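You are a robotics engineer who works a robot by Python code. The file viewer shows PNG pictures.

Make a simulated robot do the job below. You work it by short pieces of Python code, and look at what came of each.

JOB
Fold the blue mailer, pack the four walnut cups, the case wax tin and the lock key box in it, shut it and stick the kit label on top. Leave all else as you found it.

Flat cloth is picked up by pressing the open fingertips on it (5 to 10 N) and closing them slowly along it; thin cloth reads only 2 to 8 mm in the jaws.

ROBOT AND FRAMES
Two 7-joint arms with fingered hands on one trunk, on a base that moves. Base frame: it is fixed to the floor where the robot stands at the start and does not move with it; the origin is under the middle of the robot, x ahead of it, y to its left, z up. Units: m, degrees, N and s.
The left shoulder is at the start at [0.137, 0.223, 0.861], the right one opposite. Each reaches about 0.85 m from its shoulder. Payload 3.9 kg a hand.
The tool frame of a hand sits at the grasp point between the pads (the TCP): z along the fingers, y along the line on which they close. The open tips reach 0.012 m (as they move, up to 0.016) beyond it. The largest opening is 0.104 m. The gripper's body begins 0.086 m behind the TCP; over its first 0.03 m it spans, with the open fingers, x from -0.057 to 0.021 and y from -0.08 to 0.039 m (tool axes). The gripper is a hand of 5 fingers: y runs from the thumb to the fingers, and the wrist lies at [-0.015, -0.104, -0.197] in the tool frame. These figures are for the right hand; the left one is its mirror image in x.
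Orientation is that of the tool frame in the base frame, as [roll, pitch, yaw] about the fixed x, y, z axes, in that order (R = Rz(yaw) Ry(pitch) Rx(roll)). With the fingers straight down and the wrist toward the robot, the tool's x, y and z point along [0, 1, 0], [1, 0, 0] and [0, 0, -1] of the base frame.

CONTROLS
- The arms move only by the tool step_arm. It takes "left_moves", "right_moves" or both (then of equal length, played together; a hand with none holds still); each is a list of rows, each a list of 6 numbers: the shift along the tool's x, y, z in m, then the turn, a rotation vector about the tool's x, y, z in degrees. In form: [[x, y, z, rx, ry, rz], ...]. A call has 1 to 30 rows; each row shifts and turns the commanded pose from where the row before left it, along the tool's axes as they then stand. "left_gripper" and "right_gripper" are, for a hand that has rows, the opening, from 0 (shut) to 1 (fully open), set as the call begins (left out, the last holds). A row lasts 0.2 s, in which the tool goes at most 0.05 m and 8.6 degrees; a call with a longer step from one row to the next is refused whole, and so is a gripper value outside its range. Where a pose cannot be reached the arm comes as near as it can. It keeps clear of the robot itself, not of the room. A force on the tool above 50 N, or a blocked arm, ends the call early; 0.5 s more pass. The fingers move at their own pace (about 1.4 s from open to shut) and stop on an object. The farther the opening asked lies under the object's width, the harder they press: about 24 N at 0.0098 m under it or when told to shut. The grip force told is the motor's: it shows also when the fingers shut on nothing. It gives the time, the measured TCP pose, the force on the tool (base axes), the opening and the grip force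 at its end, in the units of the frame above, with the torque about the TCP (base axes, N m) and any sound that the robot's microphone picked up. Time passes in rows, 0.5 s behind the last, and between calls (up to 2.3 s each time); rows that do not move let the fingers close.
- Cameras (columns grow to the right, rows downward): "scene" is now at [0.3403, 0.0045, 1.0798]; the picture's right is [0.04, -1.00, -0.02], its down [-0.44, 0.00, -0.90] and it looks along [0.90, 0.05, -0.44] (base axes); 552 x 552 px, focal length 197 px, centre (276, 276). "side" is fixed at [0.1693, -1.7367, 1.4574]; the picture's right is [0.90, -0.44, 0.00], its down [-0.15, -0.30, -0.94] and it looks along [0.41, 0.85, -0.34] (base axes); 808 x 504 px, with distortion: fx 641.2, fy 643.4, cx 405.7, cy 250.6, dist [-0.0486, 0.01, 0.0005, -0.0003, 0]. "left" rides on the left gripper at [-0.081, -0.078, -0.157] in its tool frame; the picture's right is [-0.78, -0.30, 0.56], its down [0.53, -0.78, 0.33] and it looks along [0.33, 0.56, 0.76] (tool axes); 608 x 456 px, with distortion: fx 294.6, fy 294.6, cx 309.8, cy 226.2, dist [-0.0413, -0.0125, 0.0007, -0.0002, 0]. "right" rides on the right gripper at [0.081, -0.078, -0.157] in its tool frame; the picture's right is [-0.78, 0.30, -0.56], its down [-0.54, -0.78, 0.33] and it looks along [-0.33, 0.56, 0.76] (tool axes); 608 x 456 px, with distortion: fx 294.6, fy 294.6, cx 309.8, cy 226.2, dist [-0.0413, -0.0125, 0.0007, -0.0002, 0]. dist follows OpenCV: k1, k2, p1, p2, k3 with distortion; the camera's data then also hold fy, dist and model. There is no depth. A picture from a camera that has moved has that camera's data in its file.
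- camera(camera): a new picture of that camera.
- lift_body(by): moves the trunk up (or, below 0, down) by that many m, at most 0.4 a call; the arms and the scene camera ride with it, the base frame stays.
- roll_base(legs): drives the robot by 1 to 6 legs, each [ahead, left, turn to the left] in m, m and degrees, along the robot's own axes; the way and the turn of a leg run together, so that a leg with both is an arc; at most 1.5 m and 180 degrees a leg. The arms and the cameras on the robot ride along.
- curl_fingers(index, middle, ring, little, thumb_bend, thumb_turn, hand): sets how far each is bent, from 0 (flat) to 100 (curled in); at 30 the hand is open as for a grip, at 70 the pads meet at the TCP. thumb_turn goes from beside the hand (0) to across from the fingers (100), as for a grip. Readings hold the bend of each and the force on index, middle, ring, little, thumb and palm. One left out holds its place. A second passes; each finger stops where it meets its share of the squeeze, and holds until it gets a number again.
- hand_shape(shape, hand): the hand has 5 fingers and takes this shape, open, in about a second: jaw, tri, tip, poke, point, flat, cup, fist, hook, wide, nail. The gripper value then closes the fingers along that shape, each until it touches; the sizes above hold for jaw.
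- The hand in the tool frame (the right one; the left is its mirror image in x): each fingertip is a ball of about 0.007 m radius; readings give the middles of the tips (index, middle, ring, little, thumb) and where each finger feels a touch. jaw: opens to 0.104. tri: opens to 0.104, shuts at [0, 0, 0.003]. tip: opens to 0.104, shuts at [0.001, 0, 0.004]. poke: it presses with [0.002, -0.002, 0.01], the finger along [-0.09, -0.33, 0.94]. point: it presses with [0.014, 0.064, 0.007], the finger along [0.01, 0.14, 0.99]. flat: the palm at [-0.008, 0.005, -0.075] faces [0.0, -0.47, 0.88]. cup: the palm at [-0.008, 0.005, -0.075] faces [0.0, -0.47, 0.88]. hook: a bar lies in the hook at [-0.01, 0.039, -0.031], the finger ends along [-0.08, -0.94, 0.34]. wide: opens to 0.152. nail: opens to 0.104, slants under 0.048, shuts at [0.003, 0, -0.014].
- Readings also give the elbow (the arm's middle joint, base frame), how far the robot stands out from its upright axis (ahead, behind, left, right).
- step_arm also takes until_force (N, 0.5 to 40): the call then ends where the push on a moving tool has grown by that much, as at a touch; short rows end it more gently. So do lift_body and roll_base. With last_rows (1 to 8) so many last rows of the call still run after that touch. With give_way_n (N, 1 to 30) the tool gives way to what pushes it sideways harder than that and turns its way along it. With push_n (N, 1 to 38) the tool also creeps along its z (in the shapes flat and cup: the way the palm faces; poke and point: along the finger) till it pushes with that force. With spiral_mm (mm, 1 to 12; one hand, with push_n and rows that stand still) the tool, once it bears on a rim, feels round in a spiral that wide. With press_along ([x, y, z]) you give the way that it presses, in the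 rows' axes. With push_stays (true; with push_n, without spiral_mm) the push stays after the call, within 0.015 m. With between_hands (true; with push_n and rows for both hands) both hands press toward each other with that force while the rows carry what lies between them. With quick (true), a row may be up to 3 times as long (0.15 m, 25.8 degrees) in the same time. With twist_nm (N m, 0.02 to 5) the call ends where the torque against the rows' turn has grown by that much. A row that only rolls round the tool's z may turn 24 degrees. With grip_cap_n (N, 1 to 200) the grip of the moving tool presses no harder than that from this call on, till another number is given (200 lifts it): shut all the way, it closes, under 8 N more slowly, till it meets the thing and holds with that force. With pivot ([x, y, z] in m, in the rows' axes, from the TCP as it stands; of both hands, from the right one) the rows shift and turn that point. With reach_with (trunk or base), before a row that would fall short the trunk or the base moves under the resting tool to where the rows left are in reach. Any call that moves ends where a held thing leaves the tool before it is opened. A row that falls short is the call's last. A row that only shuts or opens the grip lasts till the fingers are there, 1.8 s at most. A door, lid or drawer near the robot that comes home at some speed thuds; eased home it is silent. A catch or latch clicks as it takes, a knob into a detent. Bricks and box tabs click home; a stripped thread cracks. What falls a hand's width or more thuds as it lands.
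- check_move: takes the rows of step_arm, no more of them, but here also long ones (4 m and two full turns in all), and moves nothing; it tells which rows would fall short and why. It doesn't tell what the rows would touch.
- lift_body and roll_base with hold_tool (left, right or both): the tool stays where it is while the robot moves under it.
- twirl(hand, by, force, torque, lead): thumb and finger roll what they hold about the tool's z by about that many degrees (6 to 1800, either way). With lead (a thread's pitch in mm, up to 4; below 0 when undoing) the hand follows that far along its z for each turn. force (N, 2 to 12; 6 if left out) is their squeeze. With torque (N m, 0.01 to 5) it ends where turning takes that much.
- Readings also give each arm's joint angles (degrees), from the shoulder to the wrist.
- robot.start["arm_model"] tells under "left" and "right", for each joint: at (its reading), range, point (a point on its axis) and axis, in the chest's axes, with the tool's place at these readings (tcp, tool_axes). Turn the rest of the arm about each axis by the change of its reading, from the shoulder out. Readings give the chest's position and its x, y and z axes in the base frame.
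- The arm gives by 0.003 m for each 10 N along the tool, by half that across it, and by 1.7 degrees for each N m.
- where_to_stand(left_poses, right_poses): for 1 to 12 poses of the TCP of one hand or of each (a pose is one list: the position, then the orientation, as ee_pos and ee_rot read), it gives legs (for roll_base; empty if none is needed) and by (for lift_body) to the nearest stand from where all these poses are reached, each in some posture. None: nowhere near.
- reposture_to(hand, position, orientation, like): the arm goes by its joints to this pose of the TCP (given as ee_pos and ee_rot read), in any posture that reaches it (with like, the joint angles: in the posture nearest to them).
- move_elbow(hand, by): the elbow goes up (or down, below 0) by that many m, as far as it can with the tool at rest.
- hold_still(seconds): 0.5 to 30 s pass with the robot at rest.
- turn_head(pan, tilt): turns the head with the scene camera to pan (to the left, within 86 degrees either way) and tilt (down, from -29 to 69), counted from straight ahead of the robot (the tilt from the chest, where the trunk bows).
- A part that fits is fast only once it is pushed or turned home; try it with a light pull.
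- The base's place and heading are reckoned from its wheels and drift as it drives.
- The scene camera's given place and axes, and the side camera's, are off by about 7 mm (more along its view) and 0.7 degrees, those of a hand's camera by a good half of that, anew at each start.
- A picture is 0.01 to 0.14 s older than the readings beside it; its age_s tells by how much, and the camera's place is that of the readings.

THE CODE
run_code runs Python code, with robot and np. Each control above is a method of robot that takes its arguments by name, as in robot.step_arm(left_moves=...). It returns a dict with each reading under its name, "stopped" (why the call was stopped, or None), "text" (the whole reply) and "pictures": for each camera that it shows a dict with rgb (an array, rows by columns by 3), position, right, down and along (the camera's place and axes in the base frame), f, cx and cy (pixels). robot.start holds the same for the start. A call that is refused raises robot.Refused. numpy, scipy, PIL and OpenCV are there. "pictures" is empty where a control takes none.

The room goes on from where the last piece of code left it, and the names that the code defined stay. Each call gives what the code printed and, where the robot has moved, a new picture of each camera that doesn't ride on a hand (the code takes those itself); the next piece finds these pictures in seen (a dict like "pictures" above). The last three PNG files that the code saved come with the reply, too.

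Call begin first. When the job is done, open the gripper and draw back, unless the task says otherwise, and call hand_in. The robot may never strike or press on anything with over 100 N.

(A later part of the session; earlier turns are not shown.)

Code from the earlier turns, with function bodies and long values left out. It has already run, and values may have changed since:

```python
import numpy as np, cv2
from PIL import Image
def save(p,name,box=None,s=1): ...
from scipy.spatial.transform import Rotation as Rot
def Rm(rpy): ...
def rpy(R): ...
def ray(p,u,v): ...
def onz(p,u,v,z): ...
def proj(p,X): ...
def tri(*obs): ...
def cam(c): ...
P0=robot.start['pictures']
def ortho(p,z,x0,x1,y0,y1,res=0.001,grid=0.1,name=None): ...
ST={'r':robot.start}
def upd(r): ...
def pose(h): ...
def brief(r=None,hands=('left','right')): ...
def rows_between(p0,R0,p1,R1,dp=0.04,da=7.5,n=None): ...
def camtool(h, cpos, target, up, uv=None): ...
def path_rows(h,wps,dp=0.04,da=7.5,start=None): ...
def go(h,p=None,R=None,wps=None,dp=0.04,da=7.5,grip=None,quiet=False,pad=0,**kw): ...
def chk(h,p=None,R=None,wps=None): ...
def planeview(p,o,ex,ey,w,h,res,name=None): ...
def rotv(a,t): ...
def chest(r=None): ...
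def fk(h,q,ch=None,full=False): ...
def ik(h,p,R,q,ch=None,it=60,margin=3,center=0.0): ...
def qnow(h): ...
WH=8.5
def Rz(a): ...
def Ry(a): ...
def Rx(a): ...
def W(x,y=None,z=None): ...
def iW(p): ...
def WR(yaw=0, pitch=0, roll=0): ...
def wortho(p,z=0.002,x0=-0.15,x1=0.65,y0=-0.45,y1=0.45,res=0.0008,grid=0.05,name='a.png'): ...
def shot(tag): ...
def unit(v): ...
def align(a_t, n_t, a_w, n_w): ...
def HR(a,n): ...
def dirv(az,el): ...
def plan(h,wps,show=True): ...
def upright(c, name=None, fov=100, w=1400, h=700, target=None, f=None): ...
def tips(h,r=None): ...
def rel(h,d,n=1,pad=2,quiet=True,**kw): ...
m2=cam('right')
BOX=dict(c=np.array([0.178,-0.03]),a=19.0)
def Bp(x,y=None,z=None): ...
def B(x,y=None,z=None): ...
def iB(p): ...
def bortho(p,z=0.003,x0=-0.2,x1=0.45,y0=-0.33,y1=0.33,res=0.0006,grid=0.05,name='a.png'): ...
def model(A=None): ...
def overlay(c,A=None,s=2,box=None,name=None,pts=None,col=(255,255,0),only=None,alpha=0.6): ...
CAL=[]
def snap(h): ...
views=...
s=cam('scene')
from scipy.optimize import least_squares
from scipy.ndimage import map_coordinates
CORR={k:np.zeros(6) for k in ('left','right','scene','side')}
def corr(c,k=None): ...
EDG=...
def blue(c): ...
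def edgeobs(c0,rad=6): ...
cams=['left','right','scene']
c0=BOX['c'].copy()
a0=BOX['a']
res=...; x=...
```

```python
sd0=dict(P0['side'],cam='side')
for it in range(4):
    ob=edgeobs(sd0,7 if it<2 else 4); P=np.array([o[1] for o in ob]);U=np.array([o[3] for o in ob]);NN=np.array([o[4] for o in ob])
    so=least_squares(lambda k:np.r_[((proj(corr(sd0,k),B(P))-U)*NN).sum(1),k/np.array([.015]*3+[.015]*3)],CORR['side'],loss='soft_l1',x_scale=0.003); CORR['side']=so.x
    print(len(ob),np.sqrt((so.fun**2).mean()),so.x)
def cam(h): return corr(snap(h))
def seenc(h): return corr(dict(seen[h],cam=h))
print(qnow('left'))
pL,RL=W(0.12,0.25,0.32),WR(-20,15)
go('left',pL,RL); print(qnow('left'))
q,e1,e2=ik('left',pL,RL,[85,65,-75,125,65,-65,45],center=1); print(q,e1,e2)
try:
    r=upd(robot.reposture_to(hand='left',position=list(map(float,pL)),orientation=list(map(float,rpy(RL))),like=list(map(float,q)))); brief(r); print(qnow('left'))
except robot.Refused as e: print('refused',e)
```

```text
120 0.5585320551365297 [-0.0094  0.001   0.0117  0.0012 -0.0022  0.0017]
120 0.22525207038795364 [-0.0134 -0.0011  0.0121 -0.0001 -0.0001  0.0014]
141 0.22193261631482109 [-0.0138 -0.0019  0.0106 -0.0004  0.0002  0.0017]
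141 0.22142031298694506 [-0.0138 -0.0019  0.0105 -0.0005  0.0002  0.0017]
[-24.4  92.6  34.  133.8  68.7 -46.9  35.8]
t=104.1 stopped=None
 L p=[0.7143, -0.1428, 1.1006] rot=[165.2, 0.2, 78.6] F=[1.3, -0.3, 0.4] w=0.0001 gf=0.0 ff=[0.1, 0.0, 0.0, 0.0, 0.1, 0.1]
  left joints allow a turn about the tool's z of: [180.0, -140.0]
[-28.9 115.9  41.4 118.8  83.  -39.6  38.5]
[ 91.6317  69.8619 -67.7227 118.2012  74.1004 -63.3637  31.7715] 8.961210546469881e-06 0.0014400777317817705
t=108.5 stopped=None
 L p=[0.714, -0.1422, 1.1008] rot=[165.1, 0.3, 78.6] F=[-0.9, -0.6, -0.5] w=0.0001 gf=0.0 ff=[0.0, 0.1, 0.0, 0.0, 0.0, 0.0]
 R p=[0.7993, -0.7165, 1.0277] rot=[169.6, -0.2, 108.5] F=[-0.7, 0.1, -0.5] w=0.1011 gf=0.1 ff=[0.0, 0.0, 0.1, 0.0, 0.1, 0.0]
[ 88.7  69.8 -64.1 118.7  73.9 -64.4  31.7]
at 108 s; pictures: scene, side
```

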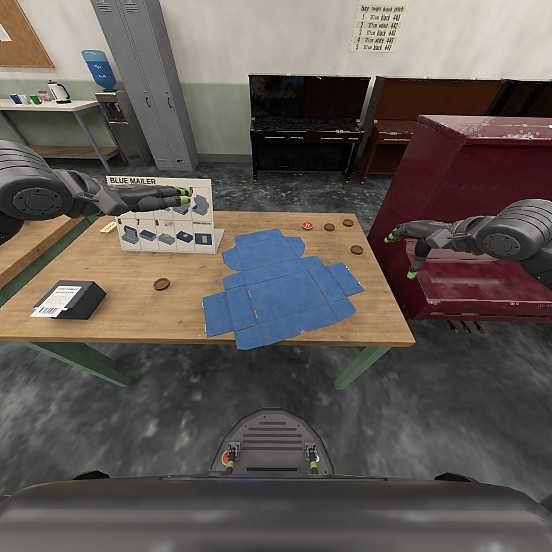

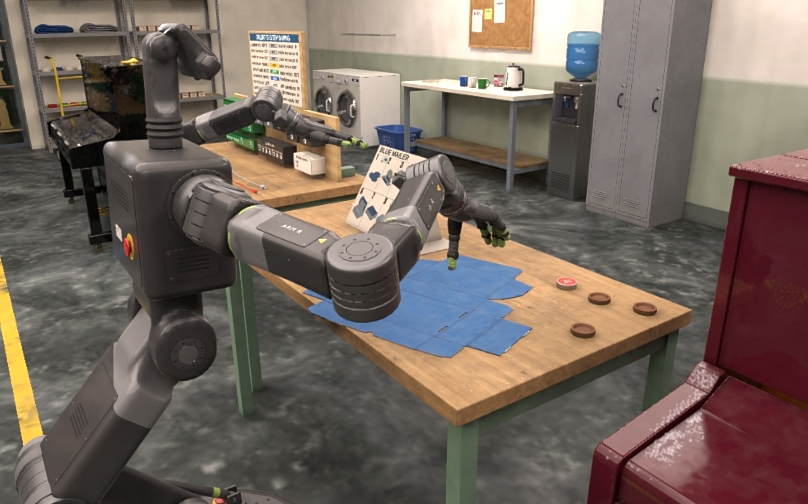

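```python
R=WR(BOX['a']+50,1.0)
go('right',wps=[(B(0.02,0,0.15),R),(B(0.02,0,0.028),R)],grip=1.0)
r=go('right',B(0.02,0,0.005),R,dp=0.003,until_force=3); print(tips('right'))
p0,R0_=pose('right')
tgt=np.array([0.063,-0.03]); da=-BOX['a']
p1=W(tgt[0]+0.02,tgt[1],iW(p0)[2]); R1=Rz(da)@R0_
rows=[[0.0]*6]*6+rows_between(p0,R0_,p1,R1,n=20)
r=upd(robot.step_arm(right_moves=rows,push_n=7)); brief(r,('right',)); print(iW(r['right_ee_pos']))
BOX.update(c=tgt.copy(),a=0.0)
overlay(cam('scene'),s=4,box=(160,200,420,400),name='a.png');
```

```text
t=112.2 stopped=None
 R p=[0.8253, -0.4138, 0.8119] rot=[179.0, -0.4, 167.9] F=[0.3, -1.1, 0.6] w=0.1011 gf=0.1 ff=[0.0, 0.1, 0.0, 0.0, 0.0, 0.1]
  right joints allow a turn about the tool's z of: [170.0, -50.0]
t=114.5 stopped=stopped in row 9 (right hand): the force on the tool changed by as much as was asked; the commanded pose now lies on the row's line, as far along as the tool got
 R p=[0.8267, -0.4138, 0.7938] rot=[178.8, 0.0, 168.2] F=[0.1, 0.0, 0.9] w=0.0952 gf=0.0 ff=[0.0, 0.5, 0.1, 0.0, 0.4, 0.0]
  right joints allow a turn about the tool's z of: [170.0, -50.0] | stopped in row 9 (right hand): the force on the tool changed by as much as was asked; the commanded pose now lies on the row's line, as far along as the tool got
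[[ 0.2063  0.0218  0.0118]
 [ 0.2226  0.0164  0.0107]
 [ 0.2378  0.0116  0.0147]
 [ 0.2531  0.0034  0.0339]
 [ 0.1705 -0.0913  0.0109]]
t=120.5 stopped=None
 R p=[0.7202, -0.4236, 0.7928] rot=[178.7, 0.6, 148.9] F=[2.7, -1.4, 6.5] w=0.0913 gf=0.0 ff=[0.0, 3.5, 0.0, 0.1, 3.1, 0.0]
  right joints allow a turn about the tool's z of: [90.0, -180.0]
[ 0.0848 -0.0295  0.0123]
at 121 s; pictures: scene, side, a.png
```

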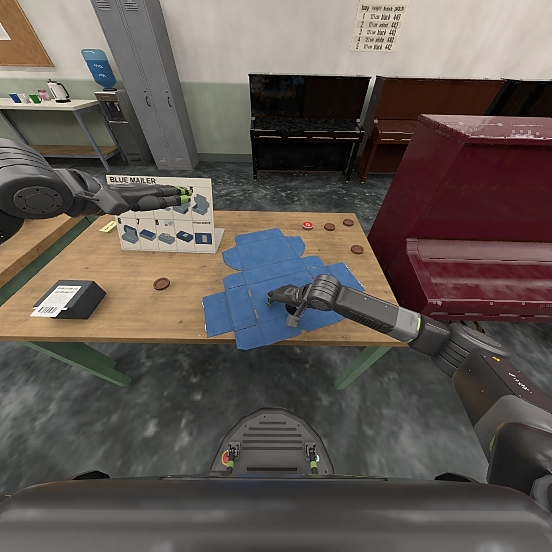

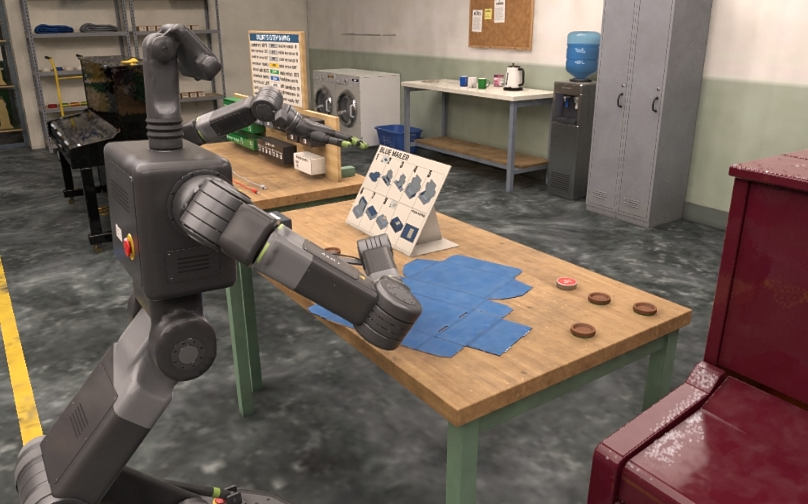

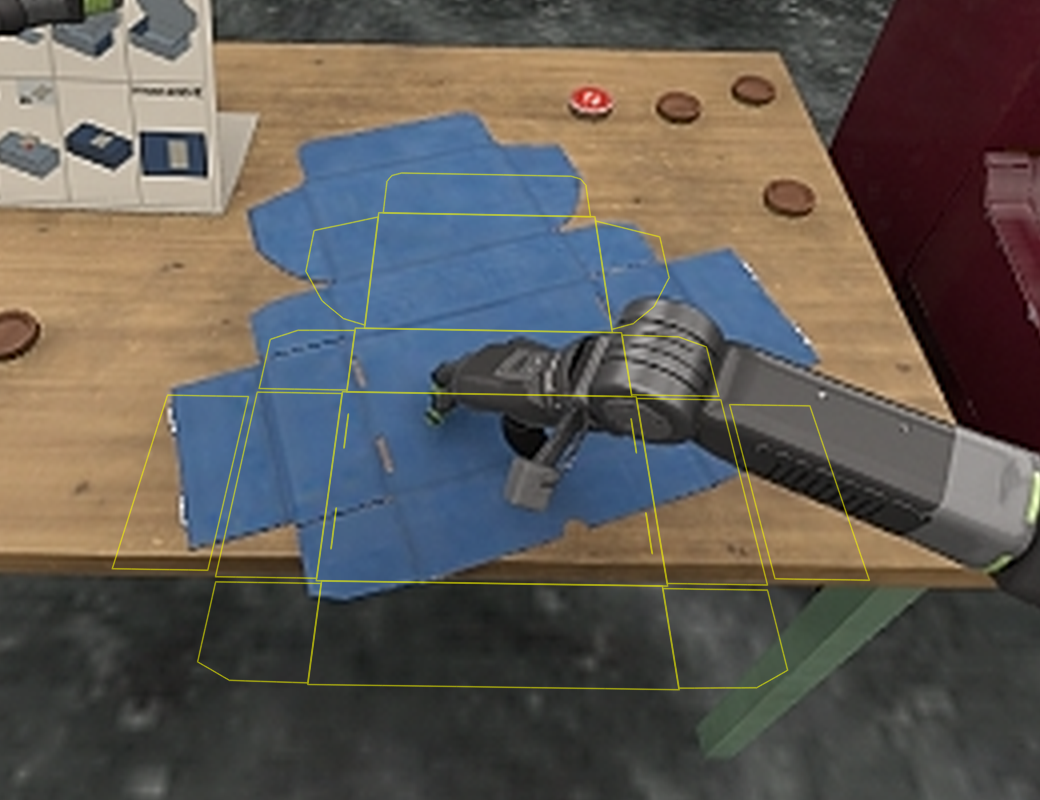

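```python
BOX.update(c=np.array([0.1723,-0.0432]),a=19.64)
rel('right',(0,0,0.08),n=4,pad=0)
upd(robot.hand_shape(shape='flat',hand='right'))
r=upd(robot.curl_fingers(index=3,middle=5,ring=3,little=0,thumb_bend=30,thumb_turn=0,hand='right')); print(r['right_fingertips'])
R=HR(dirv(60,-30),[0,0,-1]); ft=np.array(r['right_fingertips']); print((ft@R.T@Rz(WH)).round(4))
```

```text
[[0.0104, 0.0932, -0.021], [-0.0107, 0.1, -0.0132], [-0.0323, 0.0943, -0.0204], [-0.054, 0.0745, -0.0324], [0.1009, -0.0003, -0.0663]]
[[ 0.0298  0.0724  0.0557]
 [ 0.0527  0.0699  0.0512]
 [ 0.0674  0.0521  0.0556]
 [ 0.0747  0.0214  0.0589]
 [-0.1005  0.0278  0.0609]]
at 128 s; pictures: scene, side
```

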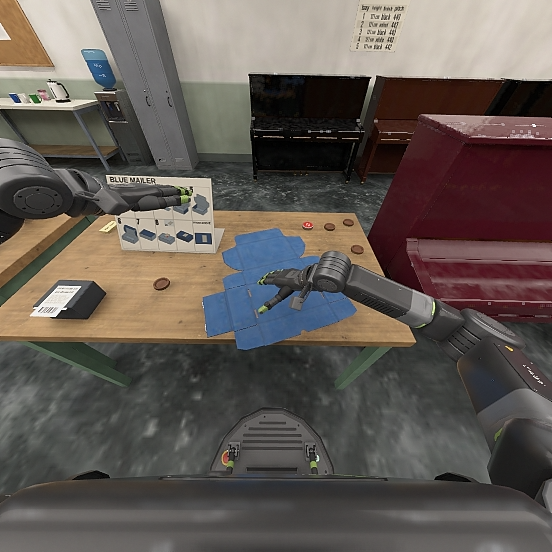

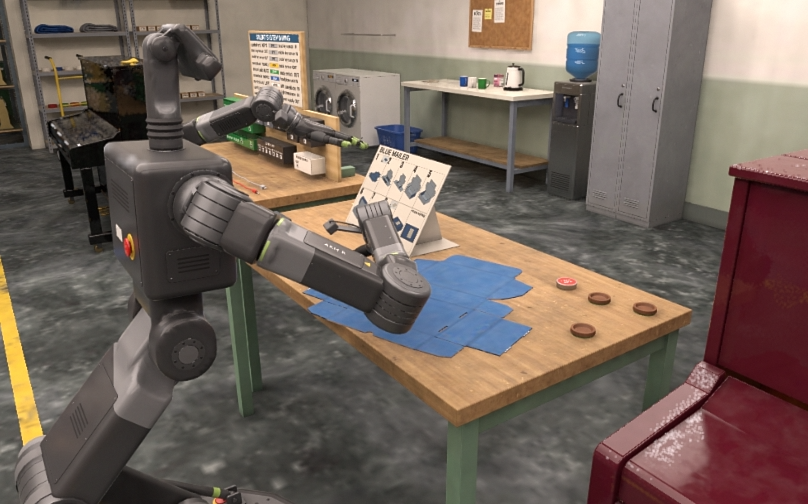

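```python
def at(pt,target,R): return W(target)-R@np.array(pt,float)
def tdir(R,d): return [float(v) for v in R.T@(Rz(WH)@np.array(d,float))]
R=HR(dirv(45,-25),[0,0,-1]); print((ft@R.T@Rz(WH)).round(4))
mid=(ft[1]+ft[4])/2
go('right',wps=[(at(mid,Bp(0.02,0,0.08),R),R),(at(mid,Bp(0.02,0,0.025),R),R)])
r=go('right',at(mid,Bp(0.02,0,0.0),R),R,dp=0.003,until_force=3); print(tips('right'))
p0,R0_=pose('right')
rows=[[0.0]*6]*6+rows_between(p0,R0_,p0+Rz(WH)@[-0.03,0,0],R0_,n=8)
r=upd(robot.step_arm(right_moves=rows,push_n=7,press_along=tdir(R0_,(0,0,-1)))); brief(r,('right',)); print(tips('right'),r.get('right_touch'))
overlay(cam('scene'),s=4,box=(160,200,420,400),name='a.png');
```

```text
[[ 0.0439  0.0586  0.0623]
 [ 0.0656  0.0505  0.0586]
 [ 0.0749  0.0293  0.0623]
 [ 0.0739 -0.0024  0.0636]
 [-0.0935  0.0492  0.0584]]
t=129.4 stopped=None
 R p=[0.8453, -0.4618, 0.7476] rot=[152.0, -0.2, 143.6] F=[0.9, 0.5, 0.2] w=0.1514 gf=0.0 ff=[0.0, 0.0, 0.1, 0.1, 0.1, 0.0]
  right joints allow a turn about the tool's z of: [0.0, 0.0]
t=131.5 stopped=stopped in row 8 (right hand): the force on the tool changed by as much as was asked; the commanded pose now lies on the row's line, as far along as the tool got
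 R p=[0.8486, -0.4606, 0.7307] rot=[152.1, -0.1, 143.4] F=[-0.5, -0.2, 2.2] w=0.1497 gf=0.9 ff=[0.1, 1.4, 0.0, 0.0, 0.2, 0.0]
  right joints allow a turn about the tool's z of: [0.0, 0.0] | stopped in row 8 (right hand): the force on the tool changed by as much as was asked; the commanded pose now lies on the row's line, as far along as the tool got
[[ 0.2504 -0.0265  0.0124]
 [ 0.271  -0.035   0.0084]
 [ 0.2814 -0.0559  0.0123]
 [ 0.2809 -0.0892  0.022 ]
 [ 0.0877 -0.0506  0.0111]]
t=134.9 stopped=None
 R p=[0.8205, -0.4659, 0.7276] rot=[152.0, -0.4, 143.0] F=[1.8, 1.2, 7.7] w=0.1504 gf=3.6 ff=[0.1, 3.1, 0.0, 0.0, 3.4, 0.0]
  right joints allow a turn about the tool's z of: [0.0, 0.0]
[[ 0.2224 -0.0282  0.0095]
 [ 0.2448 -0.0351  0.0075]
 [ 0.2532 -0.0578  0.0092]
 [ 0.2525 -0.0911  0.0187]
 [ 0.0585 -0.0531  0.0095]] [None, [-0.0105, 0.0982, -0.0096], None, None, [0.0525, -0.0338, -0.08]]
at 135 s; pictures: scene, side, a.png
```

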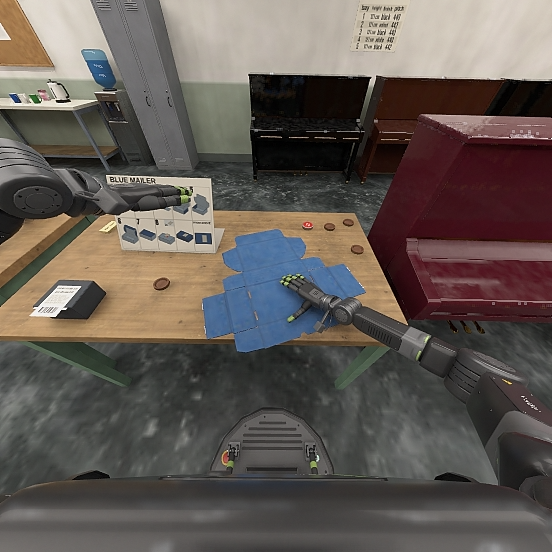

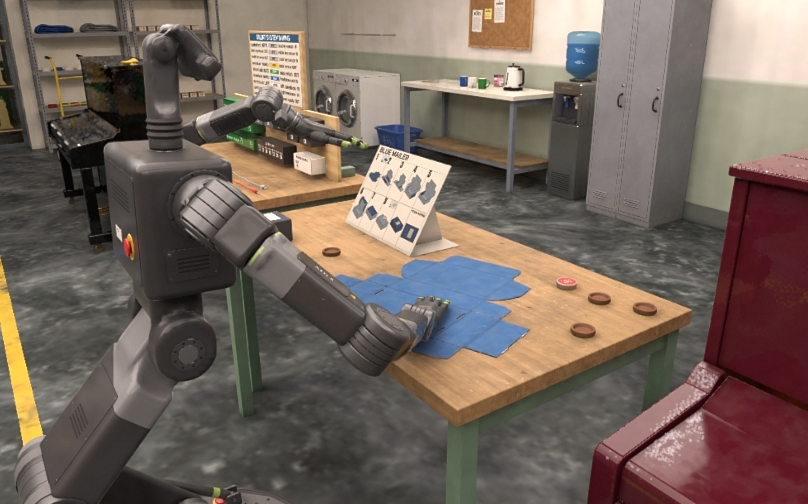

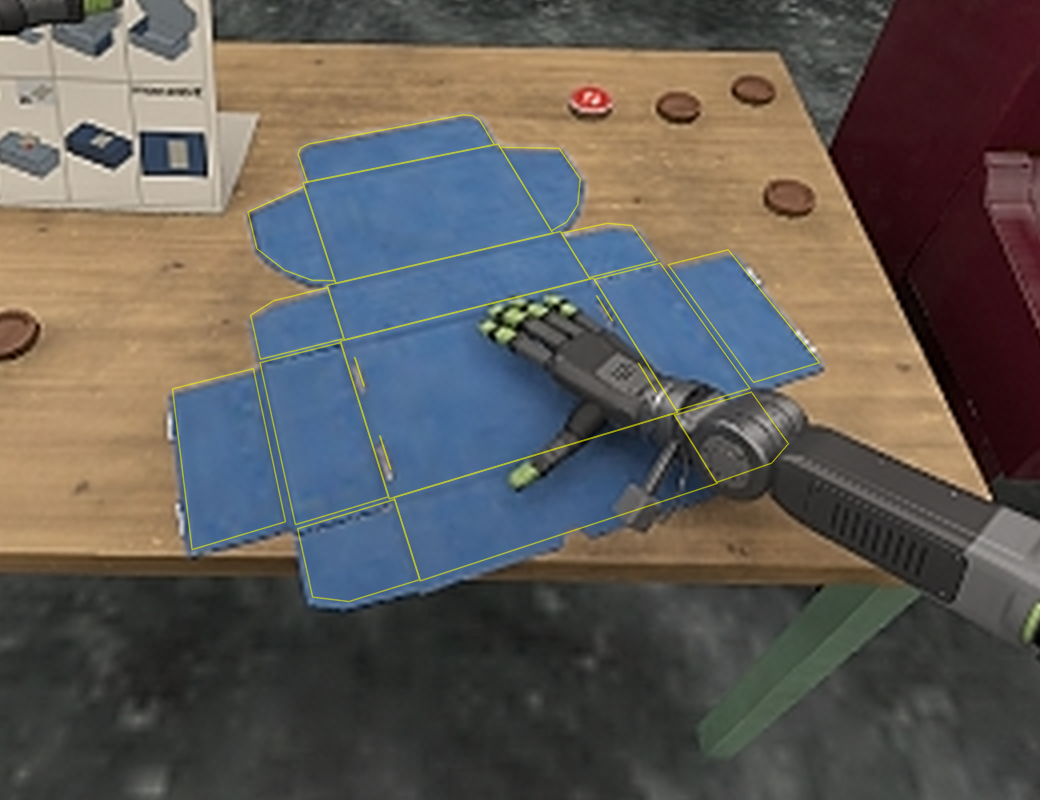

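```python
def fitflat(c,rad=8):
    for it in range(4):
        ob=edgeobs_c(c,rad if it<2 else 4); P=np.array([o[1] for o in ob]);U=np.array([o[3] for o in ob]);NN=np.array([o[4] for o in ob])
        f=lambda k:((proj(c,W(np.r_[k[:2],0]+P@Rz(k[2]).T))-U)*NN).sum(1)
        so=least_squares(f,np.r_[BOX['c'],BOX['a']],loss='soft_l1',x_scale=[.003,.003,1]); BOX.update(c=so.x[:2],a=float(so.x[2]))
    print('fit',BOX,len(ob),np.sqrt((so.fun**2).mean()).round(2))
def edgeobs_c(c,rad):
    c=dict(c,cam='none'); CORR['none']=np.zeros(6); return edgeobs(c,rad)
def go2(wl,wr,dp=0.04,da=7.5,quiet=False,pre=0,pad=0,**kw):
    # wl, wr: equally long lists of (p,R); the legs are played together
    (pl,Rl),(pr,Rr)=pose('left'),pose('right'); L=[[0.0]*6]*pre;Rr_=[[0.0]*6]*pre
    for a,b in zip(wl,wr):
        a=(pl if a[0] is None else a[0],Rl if a[1] is None else a[1]); b=(pr if b[0] is None else b[0],Rr if b[1] is None else b[1])
        n=max(len(rows_between(pl,Rl,a[0],a[1],dp,da)),len(rows_between(pr,Rr,b[0],b[1],dp,da)))
        L=L+rows_between(pl,Rl,a[0],a[1],n=n); Rr_=Rr_+rows_between(pr,Rr,b[0],b[1],n=n); (pl,Rl),(pr,Rr)=a,b
    L=L+[[0.0]*6]*pad; Rr_=Rr_+[[0.0]*6]*pad
    for i in range(0,len(L),30):
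        r=upd(robot.step_arm(left_moves=L[i:i+30],right_moves=Rr_[i:i+30],**kw))
        if r['stopped']: break
    if not quiet: brief(r)
    return r
rel('right',(0,0,0.12),n=4,pad=0)
upd(robot.hand_shape(shape='point',hand='right')); upd(robot.hand_shape(shape='point',hand='left'))
IR_=np.array(ST['r']['right_fingertips'][0]); IL_=np.array(ST['r']['left_fingertips'][0]); print(IR_,IL_)
RR,RL=WR(15,0),WR(-15,0)
go2([(at(IL_,Bp(0.105,0.26,0.12),RL),RL)],[(at(IR_,Bp(0.105,-0.26,0.12),RR),RR)])
s=cam('scene'); fitflat(s); print(qnow('left'),qnow('right'))
go2([(at(IL_,Bp(0.102,0.26,0.02),RL),RL)],[(at(IR_,Bp(0.102,-0.26,0.02),RR),RR)])
overlay(cam('scene'),s=4,box=(160,200,420,400),name='a.png'); print(tips('left')[0],tips('right')[0])
```

```text
[ 0.0155  0.0639 -0.0006] [-0.0137  0.0643 -0.0006]
t=140.3 stopped=None
 L p=[0.716, -0.1252, 0.8985] rot=[-179.8, 0.2, 83.6] F=[-0.1, 0.5, -0.5] w=0.0000 gf=0.0 ff=[0.1, 0.0, 0.0, 0.1, 0.0, 0.0]
 R p=[0.9728, -0.6438, 0.8936] rot=[-179.7, 0.2, 113.7] F=[0.8, -0.3, -0.5] w=0.0957 gf=0.0 ff=[0.0, 0.0, 0.0, 0.1, 0.1, 0.0]
  left joints allow a turn about the tool's z of: [190.0, -140.0] | right joints allow a turn about the tool's z of: [100.0, -40.0]
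fit {'c': array([ 0.1647, -0.0443]), 'a': 19.2393365900704} 141 0.19
[ 73.   65.3 -77.1 112.1  59.  -57.3  37.7] [ 69.1  35.9 -54.9  61.9  61.  -61.4   3.5]
t=141.4 stopped=None
 L p=[0.7105, -0.1279, 0.7995] rot=[179.9, 0.2, 83.6] F=[-0.3, -0.5, -0.1] w=0.0000 gf=0.1 ff=[0.0, 0.1, 0.1, 0.1, 0.0, 0.0]
 R p=[0.9598, -0.6499, 0.7998] rot=[-179.7, 0.1, 113.2] F=[0.4, 1.8, 0.4] w=0.0957 gf=0.1 ff=[0.0, 0.0, 0.0, 0.0, 0.0, 0.0]
  left joints allow a turn about the tool's z of: [190.0, -140.0] | right joints allow a turn about the tool's z of: [100.0, -40.0]
[0.1755 0.2349 0.0192] [ 0.3454 -0.2603  0.0182]
at 141 s; pictures: scene, side, a.png
```

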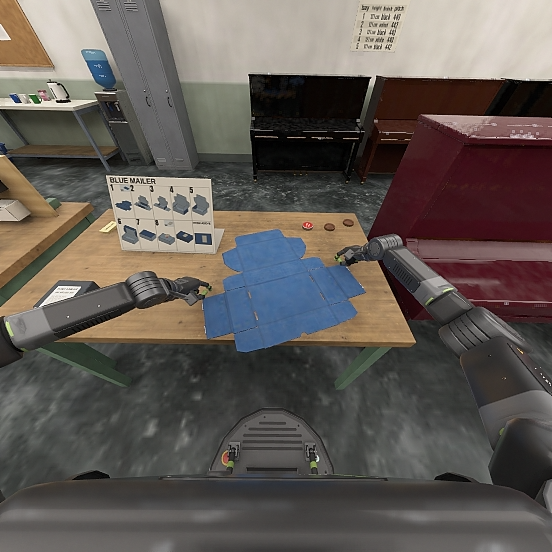

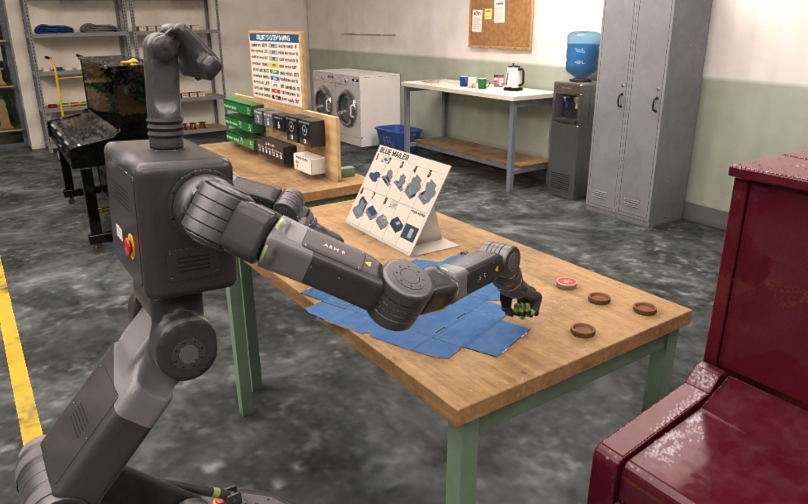

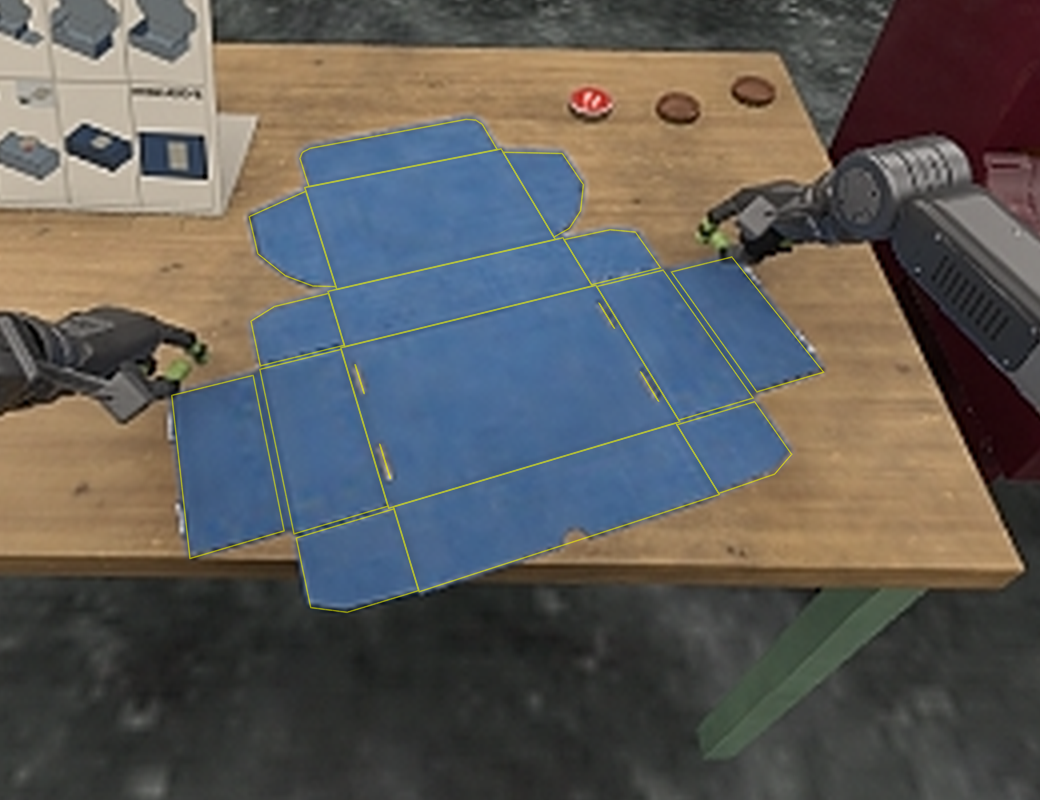

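```python
for h in ('left','right'):
    r=rel(h,(0,0,-0.018),n=9,pad=0,until_force=2.5); print(h,r['stopped'] is not None,tips(h)[0],r[h+'_finger forces'])
tl,tr=tips('left')[0],tips('right')[0]
r=go2([(at(IL_,(0.165,0.234,tl[2]),RL),RL)],[(at(IR_,(0.245,-0.281,tr[2]),RR),RR)],dp=0.006,pre=3,push_n=2)
print(tips('left')[0],tips('right')[0])
BOX.update(c=np.array([0.115,-0.04]),a=9.0)
s=cam('scene'); overlay(s,s=4,box=(160,200,420,400),name='a.png');
```

```text
left True [0.1754 0.2331 0.0051] [1.6, 0.0, 0.0, 0.0, 0.0, 0.1]
right True [ 0.3478 -0.2607  0.0048] [1.6, 0.1, 0.1, 0.0, 0.1, 0.1]
t=151.2 stopped=None
 L p=[0.699, -0.1303, 0.7844] rot=[179.5, 0.1, 83.6] F=[0.5, 0.2, 1.7] w=0.0962 gf=0.0 ff=[2.8, 0.0, 0.0, 0.0, 0.1, 0.0]
 R p=[0.8631, -0.6888, 0.7848] rot=[179.5, -0.1, 113.6] F=[0.8, 0.3, 3.6] w=0.0962 gf=0.1 ff=[3.9, 0.0, 0.1, 0.1, 0.0, 0.0]
  left joints allow a turn about the tool's z of: [190.0, -140.0] | right joints allow a turn about the tool's z of: [160.0, -90.0]
[0.1635 0.2351 0.0046] [ 0.2431 -0.2827  0.0047]
at 151 s; pictures: scene, side, a.png
```

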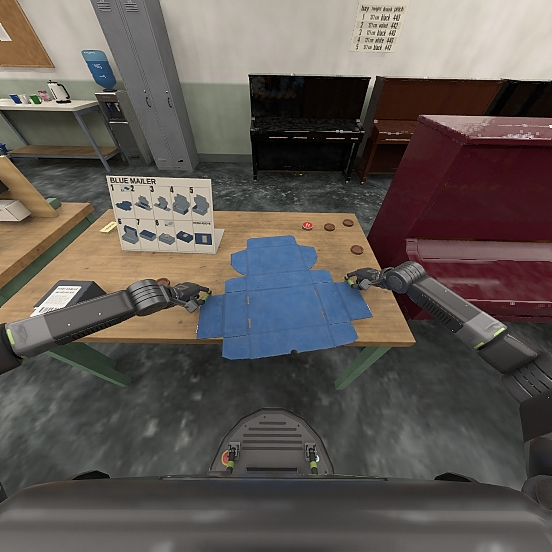

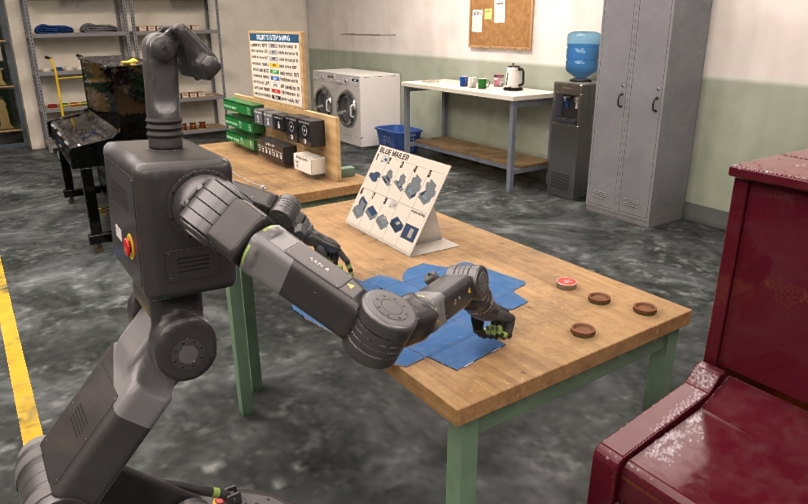

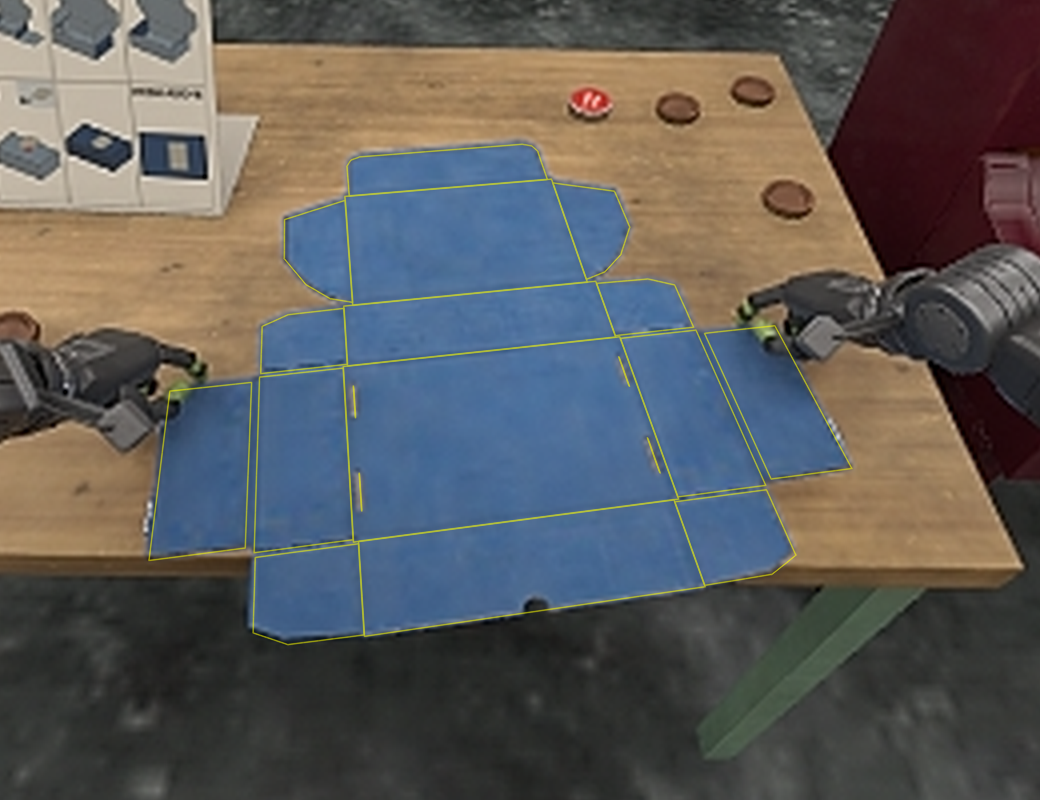

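```python
tl,tr=tips('left')[0],tips('right')[0]
r=go2([(at(IL_,(0.148,0.232,tl[2]),RL),RL)],[(at(IR_,(0.148,-0.296,tr[2]),RR),RR)],dp=0.006,pre=1,push_n=2)
print(tips('left')[0],tips('right')[0])
go2([(at(IL_,(0.155,0.235,0.05),RL),RL),(at(IL_,(0.155,0.33,0.15),RL),RL)],[(at(IR_,(0.155,-0.296,0.05),RR),RR),(at(IR_,(0.155,-0.36,0.15),RR),RR)])
BOX.update(c=np.array([0.062,-0.034]),a=0.0)
s=cam('scene'); fitflat(s); overlay(s,s=4,box=(160,200,420,400),name='a.png');
```

```text
t=155.4 stopped=None
 L p=[0.6801, -0.1342, 0.7856] rot=[-179.7, -0.2, 83.4] F=[1.3, 0.2, 3.0] w=0.0962 gf=0.1 ff=[2.8, 0.0, 0.0, 0.0, 0.0, 0.0]
 R p=[0.7693, -0.7171, 0.7855] rot=[179.9, 0.1, 113.5] F=[1.6, 0.2, 5.1] w=0.0962 gf=0.0 ff=[3.9, 0.1, 0.1, 0.1, 0.1, 0.1]
  left joints allow a turn about the tool's z of: [190.0, -140.0] | right joints allow a turn about the tool's z of: [90.0, -180.0]
[0.1444 0.2335 0.0051] [ 0.1462 -0.2969  0.0049]
t=157.7 stopped=None
 L p=[0.6757, -0.036, 0.9286] rot=[-179.7, 0.0, 83.2] F=[0.5, 0.9, -0.9] w=0.0000 gf=0.1 ff=[0.1, 0.0, 0.0, 0.0, 0.0, 0.0]
 R p=[0.7863, -0.7777, 0.9273] rot=[-179.5, 0.2, 113.6] F=[0.1, 0.0, 0.2] w=0.0000 gf=0.1 ff=[0.0, 0.0, 0.0, 0.0, 0.0, 0.1]
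  left joints allow a turn about the tool's z of: [180.0, -150.0] | right joints allow a turn about the tool's z of: [160.0, -170.0]
fit {'c': array([ 0.0561, -0.0336]), 'a': 0.14049677581265835} 106 0.17
at 158 s; pictures: scene, side, a.png
```

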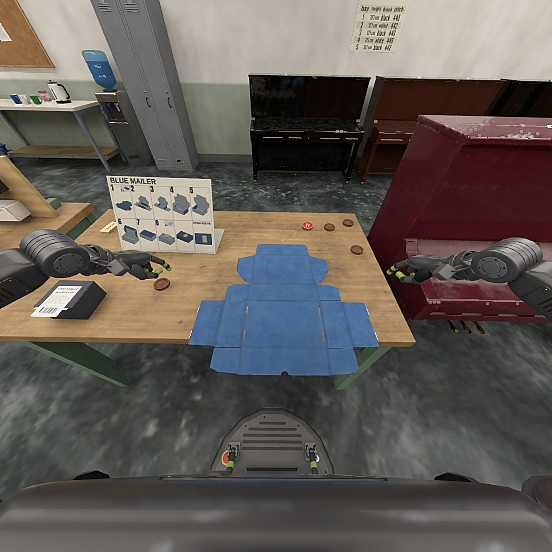

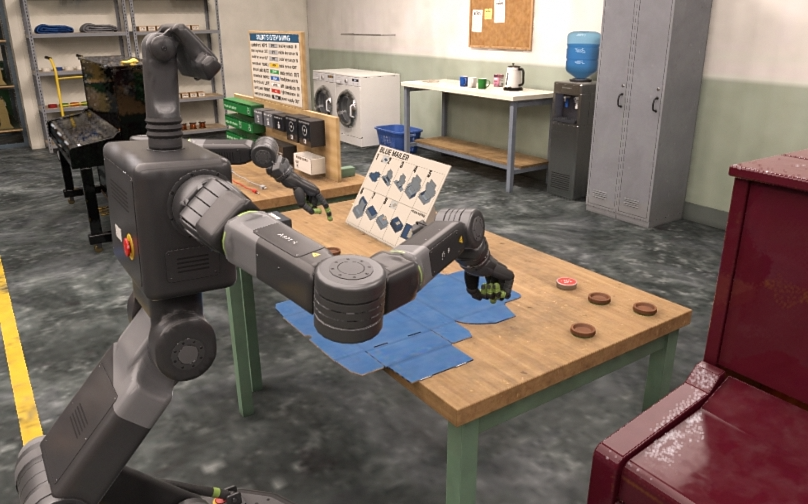

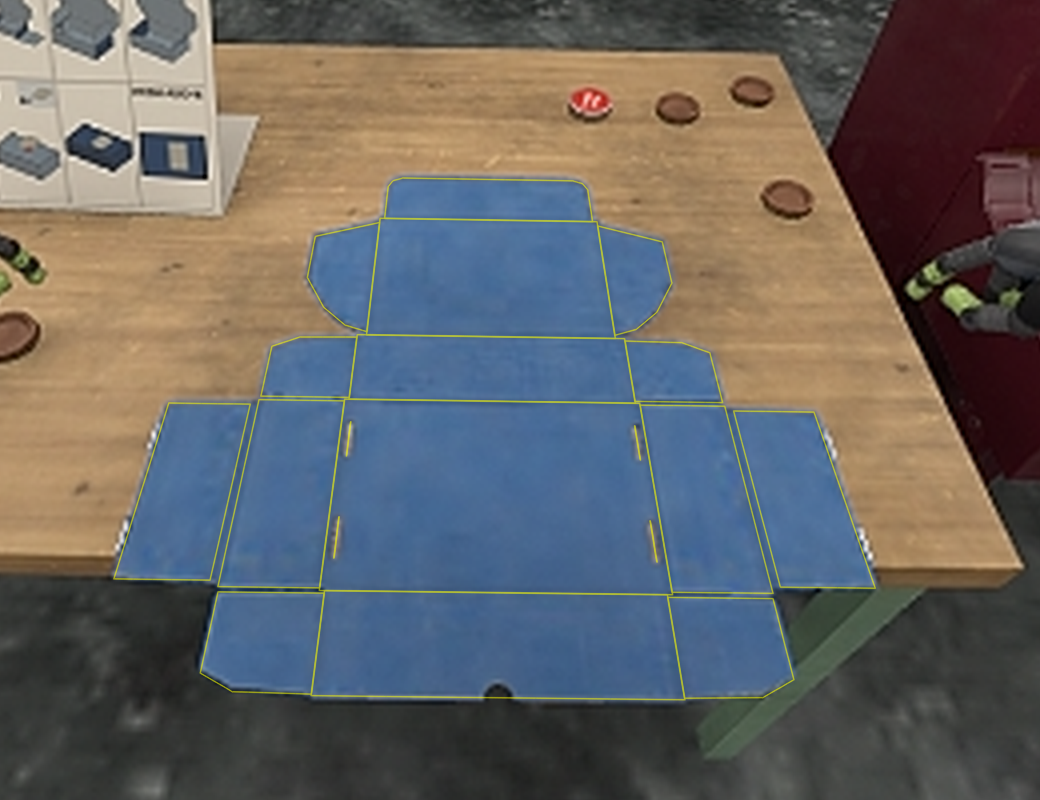

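```python
for tb,tt in ((100,100),(100,30),(100,63)):
    r=upd(robot.curl_fingers(index=0,middle=100,ring=100,little=100,thumb_bend=tb,thumb_turn=tt,hand='right'))
    r=upd(robot.hold_still(seconds=1))
    print(tb,tt,r['right_bend'],r['right_fingertips'],r['right_finger forces'])
save(cam('right'),'a.png',None,1.5)
IR0=np.array(r['right_fingertips'][0])
FD=unit([0.03,0.70,0.71]); FN=unit([0,-0.71,0.70])
def FR(az,el,n=(0,0,-1),h='right'):
    d=FD*np.array([1 if h=='right' else -1,1,1]); return align(d,FN,dirv(az,el),n)
for az,el in ((30,-25),(40,-25),(20,-35)):
    R=FR(az,el); wps=[(at(IR0,Bp(-0.20,-0.12,0.08),R),R),(at(IR0,Bp(-0.19,-0.09,-0.02),R),R),(at(IR0,Bp(-0.145,-0.07,-0.02),R),R),(at(IR0,Bp(-0.10,-0.07,0.06),R),R)]
    print(az,el); plan('right',wps); chk('right',wps=wps)
```

```text
100 100 [0.0, 100.0, 100.0, 100.0, 100.0, 93.0] [[0.0125, 0.0973, -0.026], [-0.01, -0.0079, -0.0586], [-0.0246, -0.0096, -0.0629], [-0.0364, -0.0089, -0.0662], [0.0107, 0.0362, -0.0342]] [0.0, 0.1, 0.0, 0.1, 0.1, 0.0]
100 30 [0.0, 100.0, 100.0, 100.0, 100.0, 82.0] [[0.0123, 0.0979, -0.027], [-0.01, -0.0079, -0.0586], [-0.0246, -0.0096, -0.0629], [-0.0364, -0.0089, -0.0662], [0.0216, 0.0355, -0.0347]] [0.0, 0.0, 0.0, 0.1, 0.0, 0.0]
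100 63 [0.0, 100.0, 100.0, 100.0, 100.0, 82.0] [[0.0123, 0.0979, -0.027], [-0.01, -0.0079, -0.0586], [-0.0246, -0.0096, -0.0629], [-0.0364, -0.0089, -0.0662], [0.0216, 0.0355, -0.0347]] [0.1, 0.0, 0.0, 0.0, 0.0, 0.1]
30 -25
 q [  49.   79. -144.  135.  -85.  -62.  121.] err 0.076 elbow [-0.302 -0.544  0.315] wrist [-0.361 -0.323  0.117]
 q [  45.   59. -139.  129.  -65.  -72.  112.] err 0.032 elbow [-0.233 -0.498  0.232] wrist [-0.34  -0.266  0.069]
 q [  50.   55. -135.  128.  -56.  -69.  111.] err 0.000 elbow [-0.209 -0.487  0.232] wrist [-0.295 -0.246  0.069]
 q [  66.   61. -139.  135.  -50.  -61.  111.] err 0.036 elbow [-0.198 -0.505  0.287] wrist [-0.244 -0.257  0.12 ]
right hand would fall short: row 2, 3, 4 (row 2: joint 4 at its end (1 is at the shoulder); short by 0.043 m and 3.0 degrees; another posture of the arm reaches the last pose; with reach_with the robot looks for a place from which the rows are in reach)
right fingertips at the last pose, as now bent (base frame): [[0.605, -0.518, 0.842], [0.531, -0.601, 0.835], [0.536, -0.615, 0.839], [0.543, -0.625, 0.843], [0.55, -0.546, 0.828]]
40 -25
 q [  63.   93. -144.  138.  -89.  -36.  124.] err 0.039 elbow [-0.354 -0.553  0.364] wrist [-0.323 -0.347  0.144]
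 q [  53.   65. -142.  127.  -70.  -57.  115.] err 0.000 elbow [-0.238 -0.516  0.268] wrist [-0.312 -0.299  0.069]
 q [  57.   61. -138.  126.  -61.  -54.  113.] err 0.000 elbow [-0.213 -0.504  0.265] wrist [-0.267 -0.279  0.069]
 q [  74.   70. -138.  138.  -46.  -44.  103.] err 0.000 elbow [-0.23  -0.528  0.323] wrist [-0.223 -0.279  0.149]
right hand would fall short: row 3 (row 3: joint 4 at its end (1 is at the shoulder); short by 0.11 m and 9.0 degrees; another posture of the arm reaches the last pose; with reach_with the robot looks for a place from which the rows are in reach)
right fingertips at the last pose, as now bent (base frame): [[0.605, -0.517, 0.842], [0.546, -0.612, 0.835], [0.554, -0.626, 0.839], [0.563, -0.634, 0.843], [0.556, -0.555, 0.828]]
20 -35
 q [  40.   69. -144.  138.  -75.  -80.  115.] err 0.119 elbow [-0.278 -0.526  0.265] wrist [-0.39  -0.285  0.121]
 q [  47.   51. -141.  138.  -46.  -88.  108.] err 0.075 elbow [-0.204 -0.471  0.211] wrist [-0.344 -0.221  0.111]
 q [  52.   48. -135.  137.  -36.  -85.  106.] err 0.000 elbow [-0.178 -0.458  0.217] wrist [-0.299 -0.201  0.111]
 q [  72.   44. -144.  137.  -29.  -80.  116.] err 0.075 elbow [-0.123 -0.444  0.275] wrist [-0.24  -0.207  0.128]
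right hand would fall short: row 2, 3, 4, 5, 6 (row 2: joint 4 at its end (1 is at the shoulder); short by 0.077 m and 2.0 degrees; the last pose is in reach with the trunk moved by 0.05 m; with reach_with the robot looks for a place from which the rows are in reach)
right fingertips at the last pose, as now bent (base frame): [[0.605, -0.517, 0.842], [0.518, -0.586, 0.855], [0.521, -0.601, 0.859], [0.527, -0.612, 0.864], [0.545, -0.537, 0.839]]
at 164 s; pictures: scene, side, a.png
```

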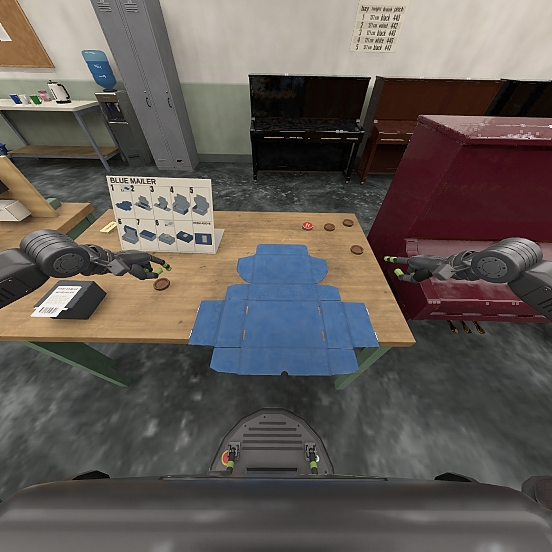

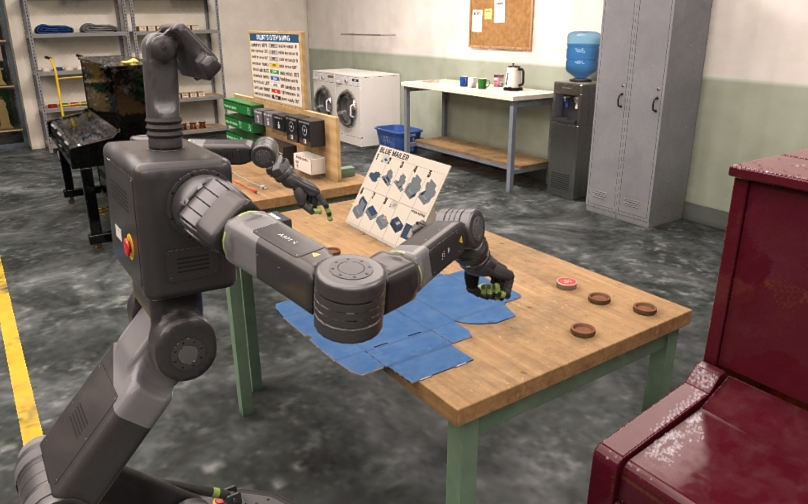

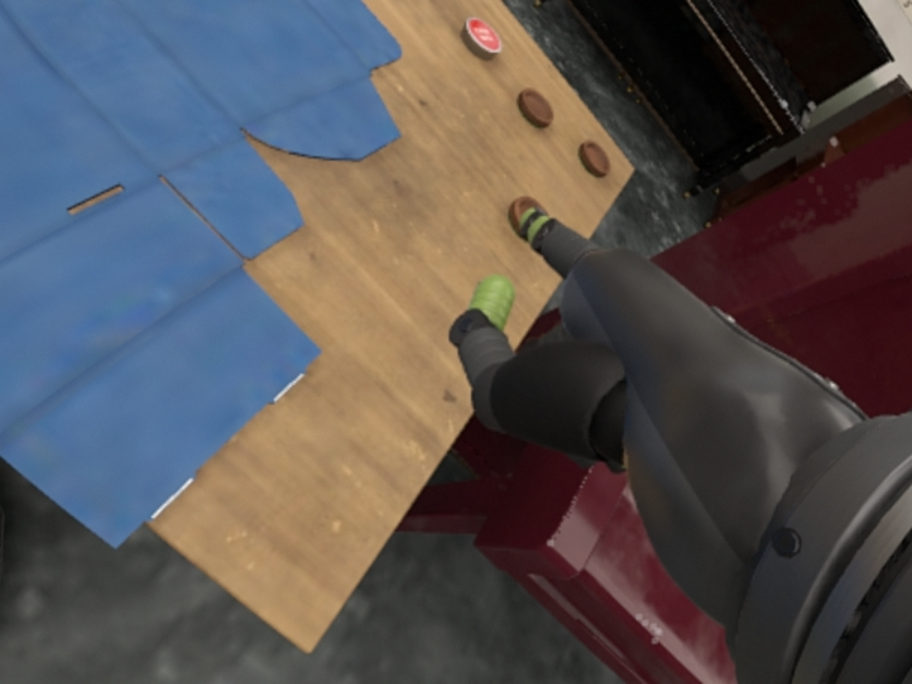

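```python
go2([(W(0.18,0.33,0.22),None)],[(W(0.18,-0.33,0.22),None)],quiet=True)
r=upd(robot.roll_base(legs=[[-0.16,0,0]])); print(r['robot x, y, heading'])
upd(robot.turn_head(pan=0,tilt=40))
s=cam('scene'); old=dict(BOX); fitflat(s); print(old)
wortho(s,z=0,x0=-0.15,x1=0.8,y0=-0.5,y1=0.5,res=0.001,name='a.png');
```

```text
[0.1102, -0.4873, 8.5]
fit {'c': array([ 0.0598, -0.0337]), 'a': 0.08942988604318812} 104 0.17
{'c': array([ 0.0561, -0.0336]), 'a': 0.14049677581265835}
at 168 s; pictures: scene, side, a.png
```

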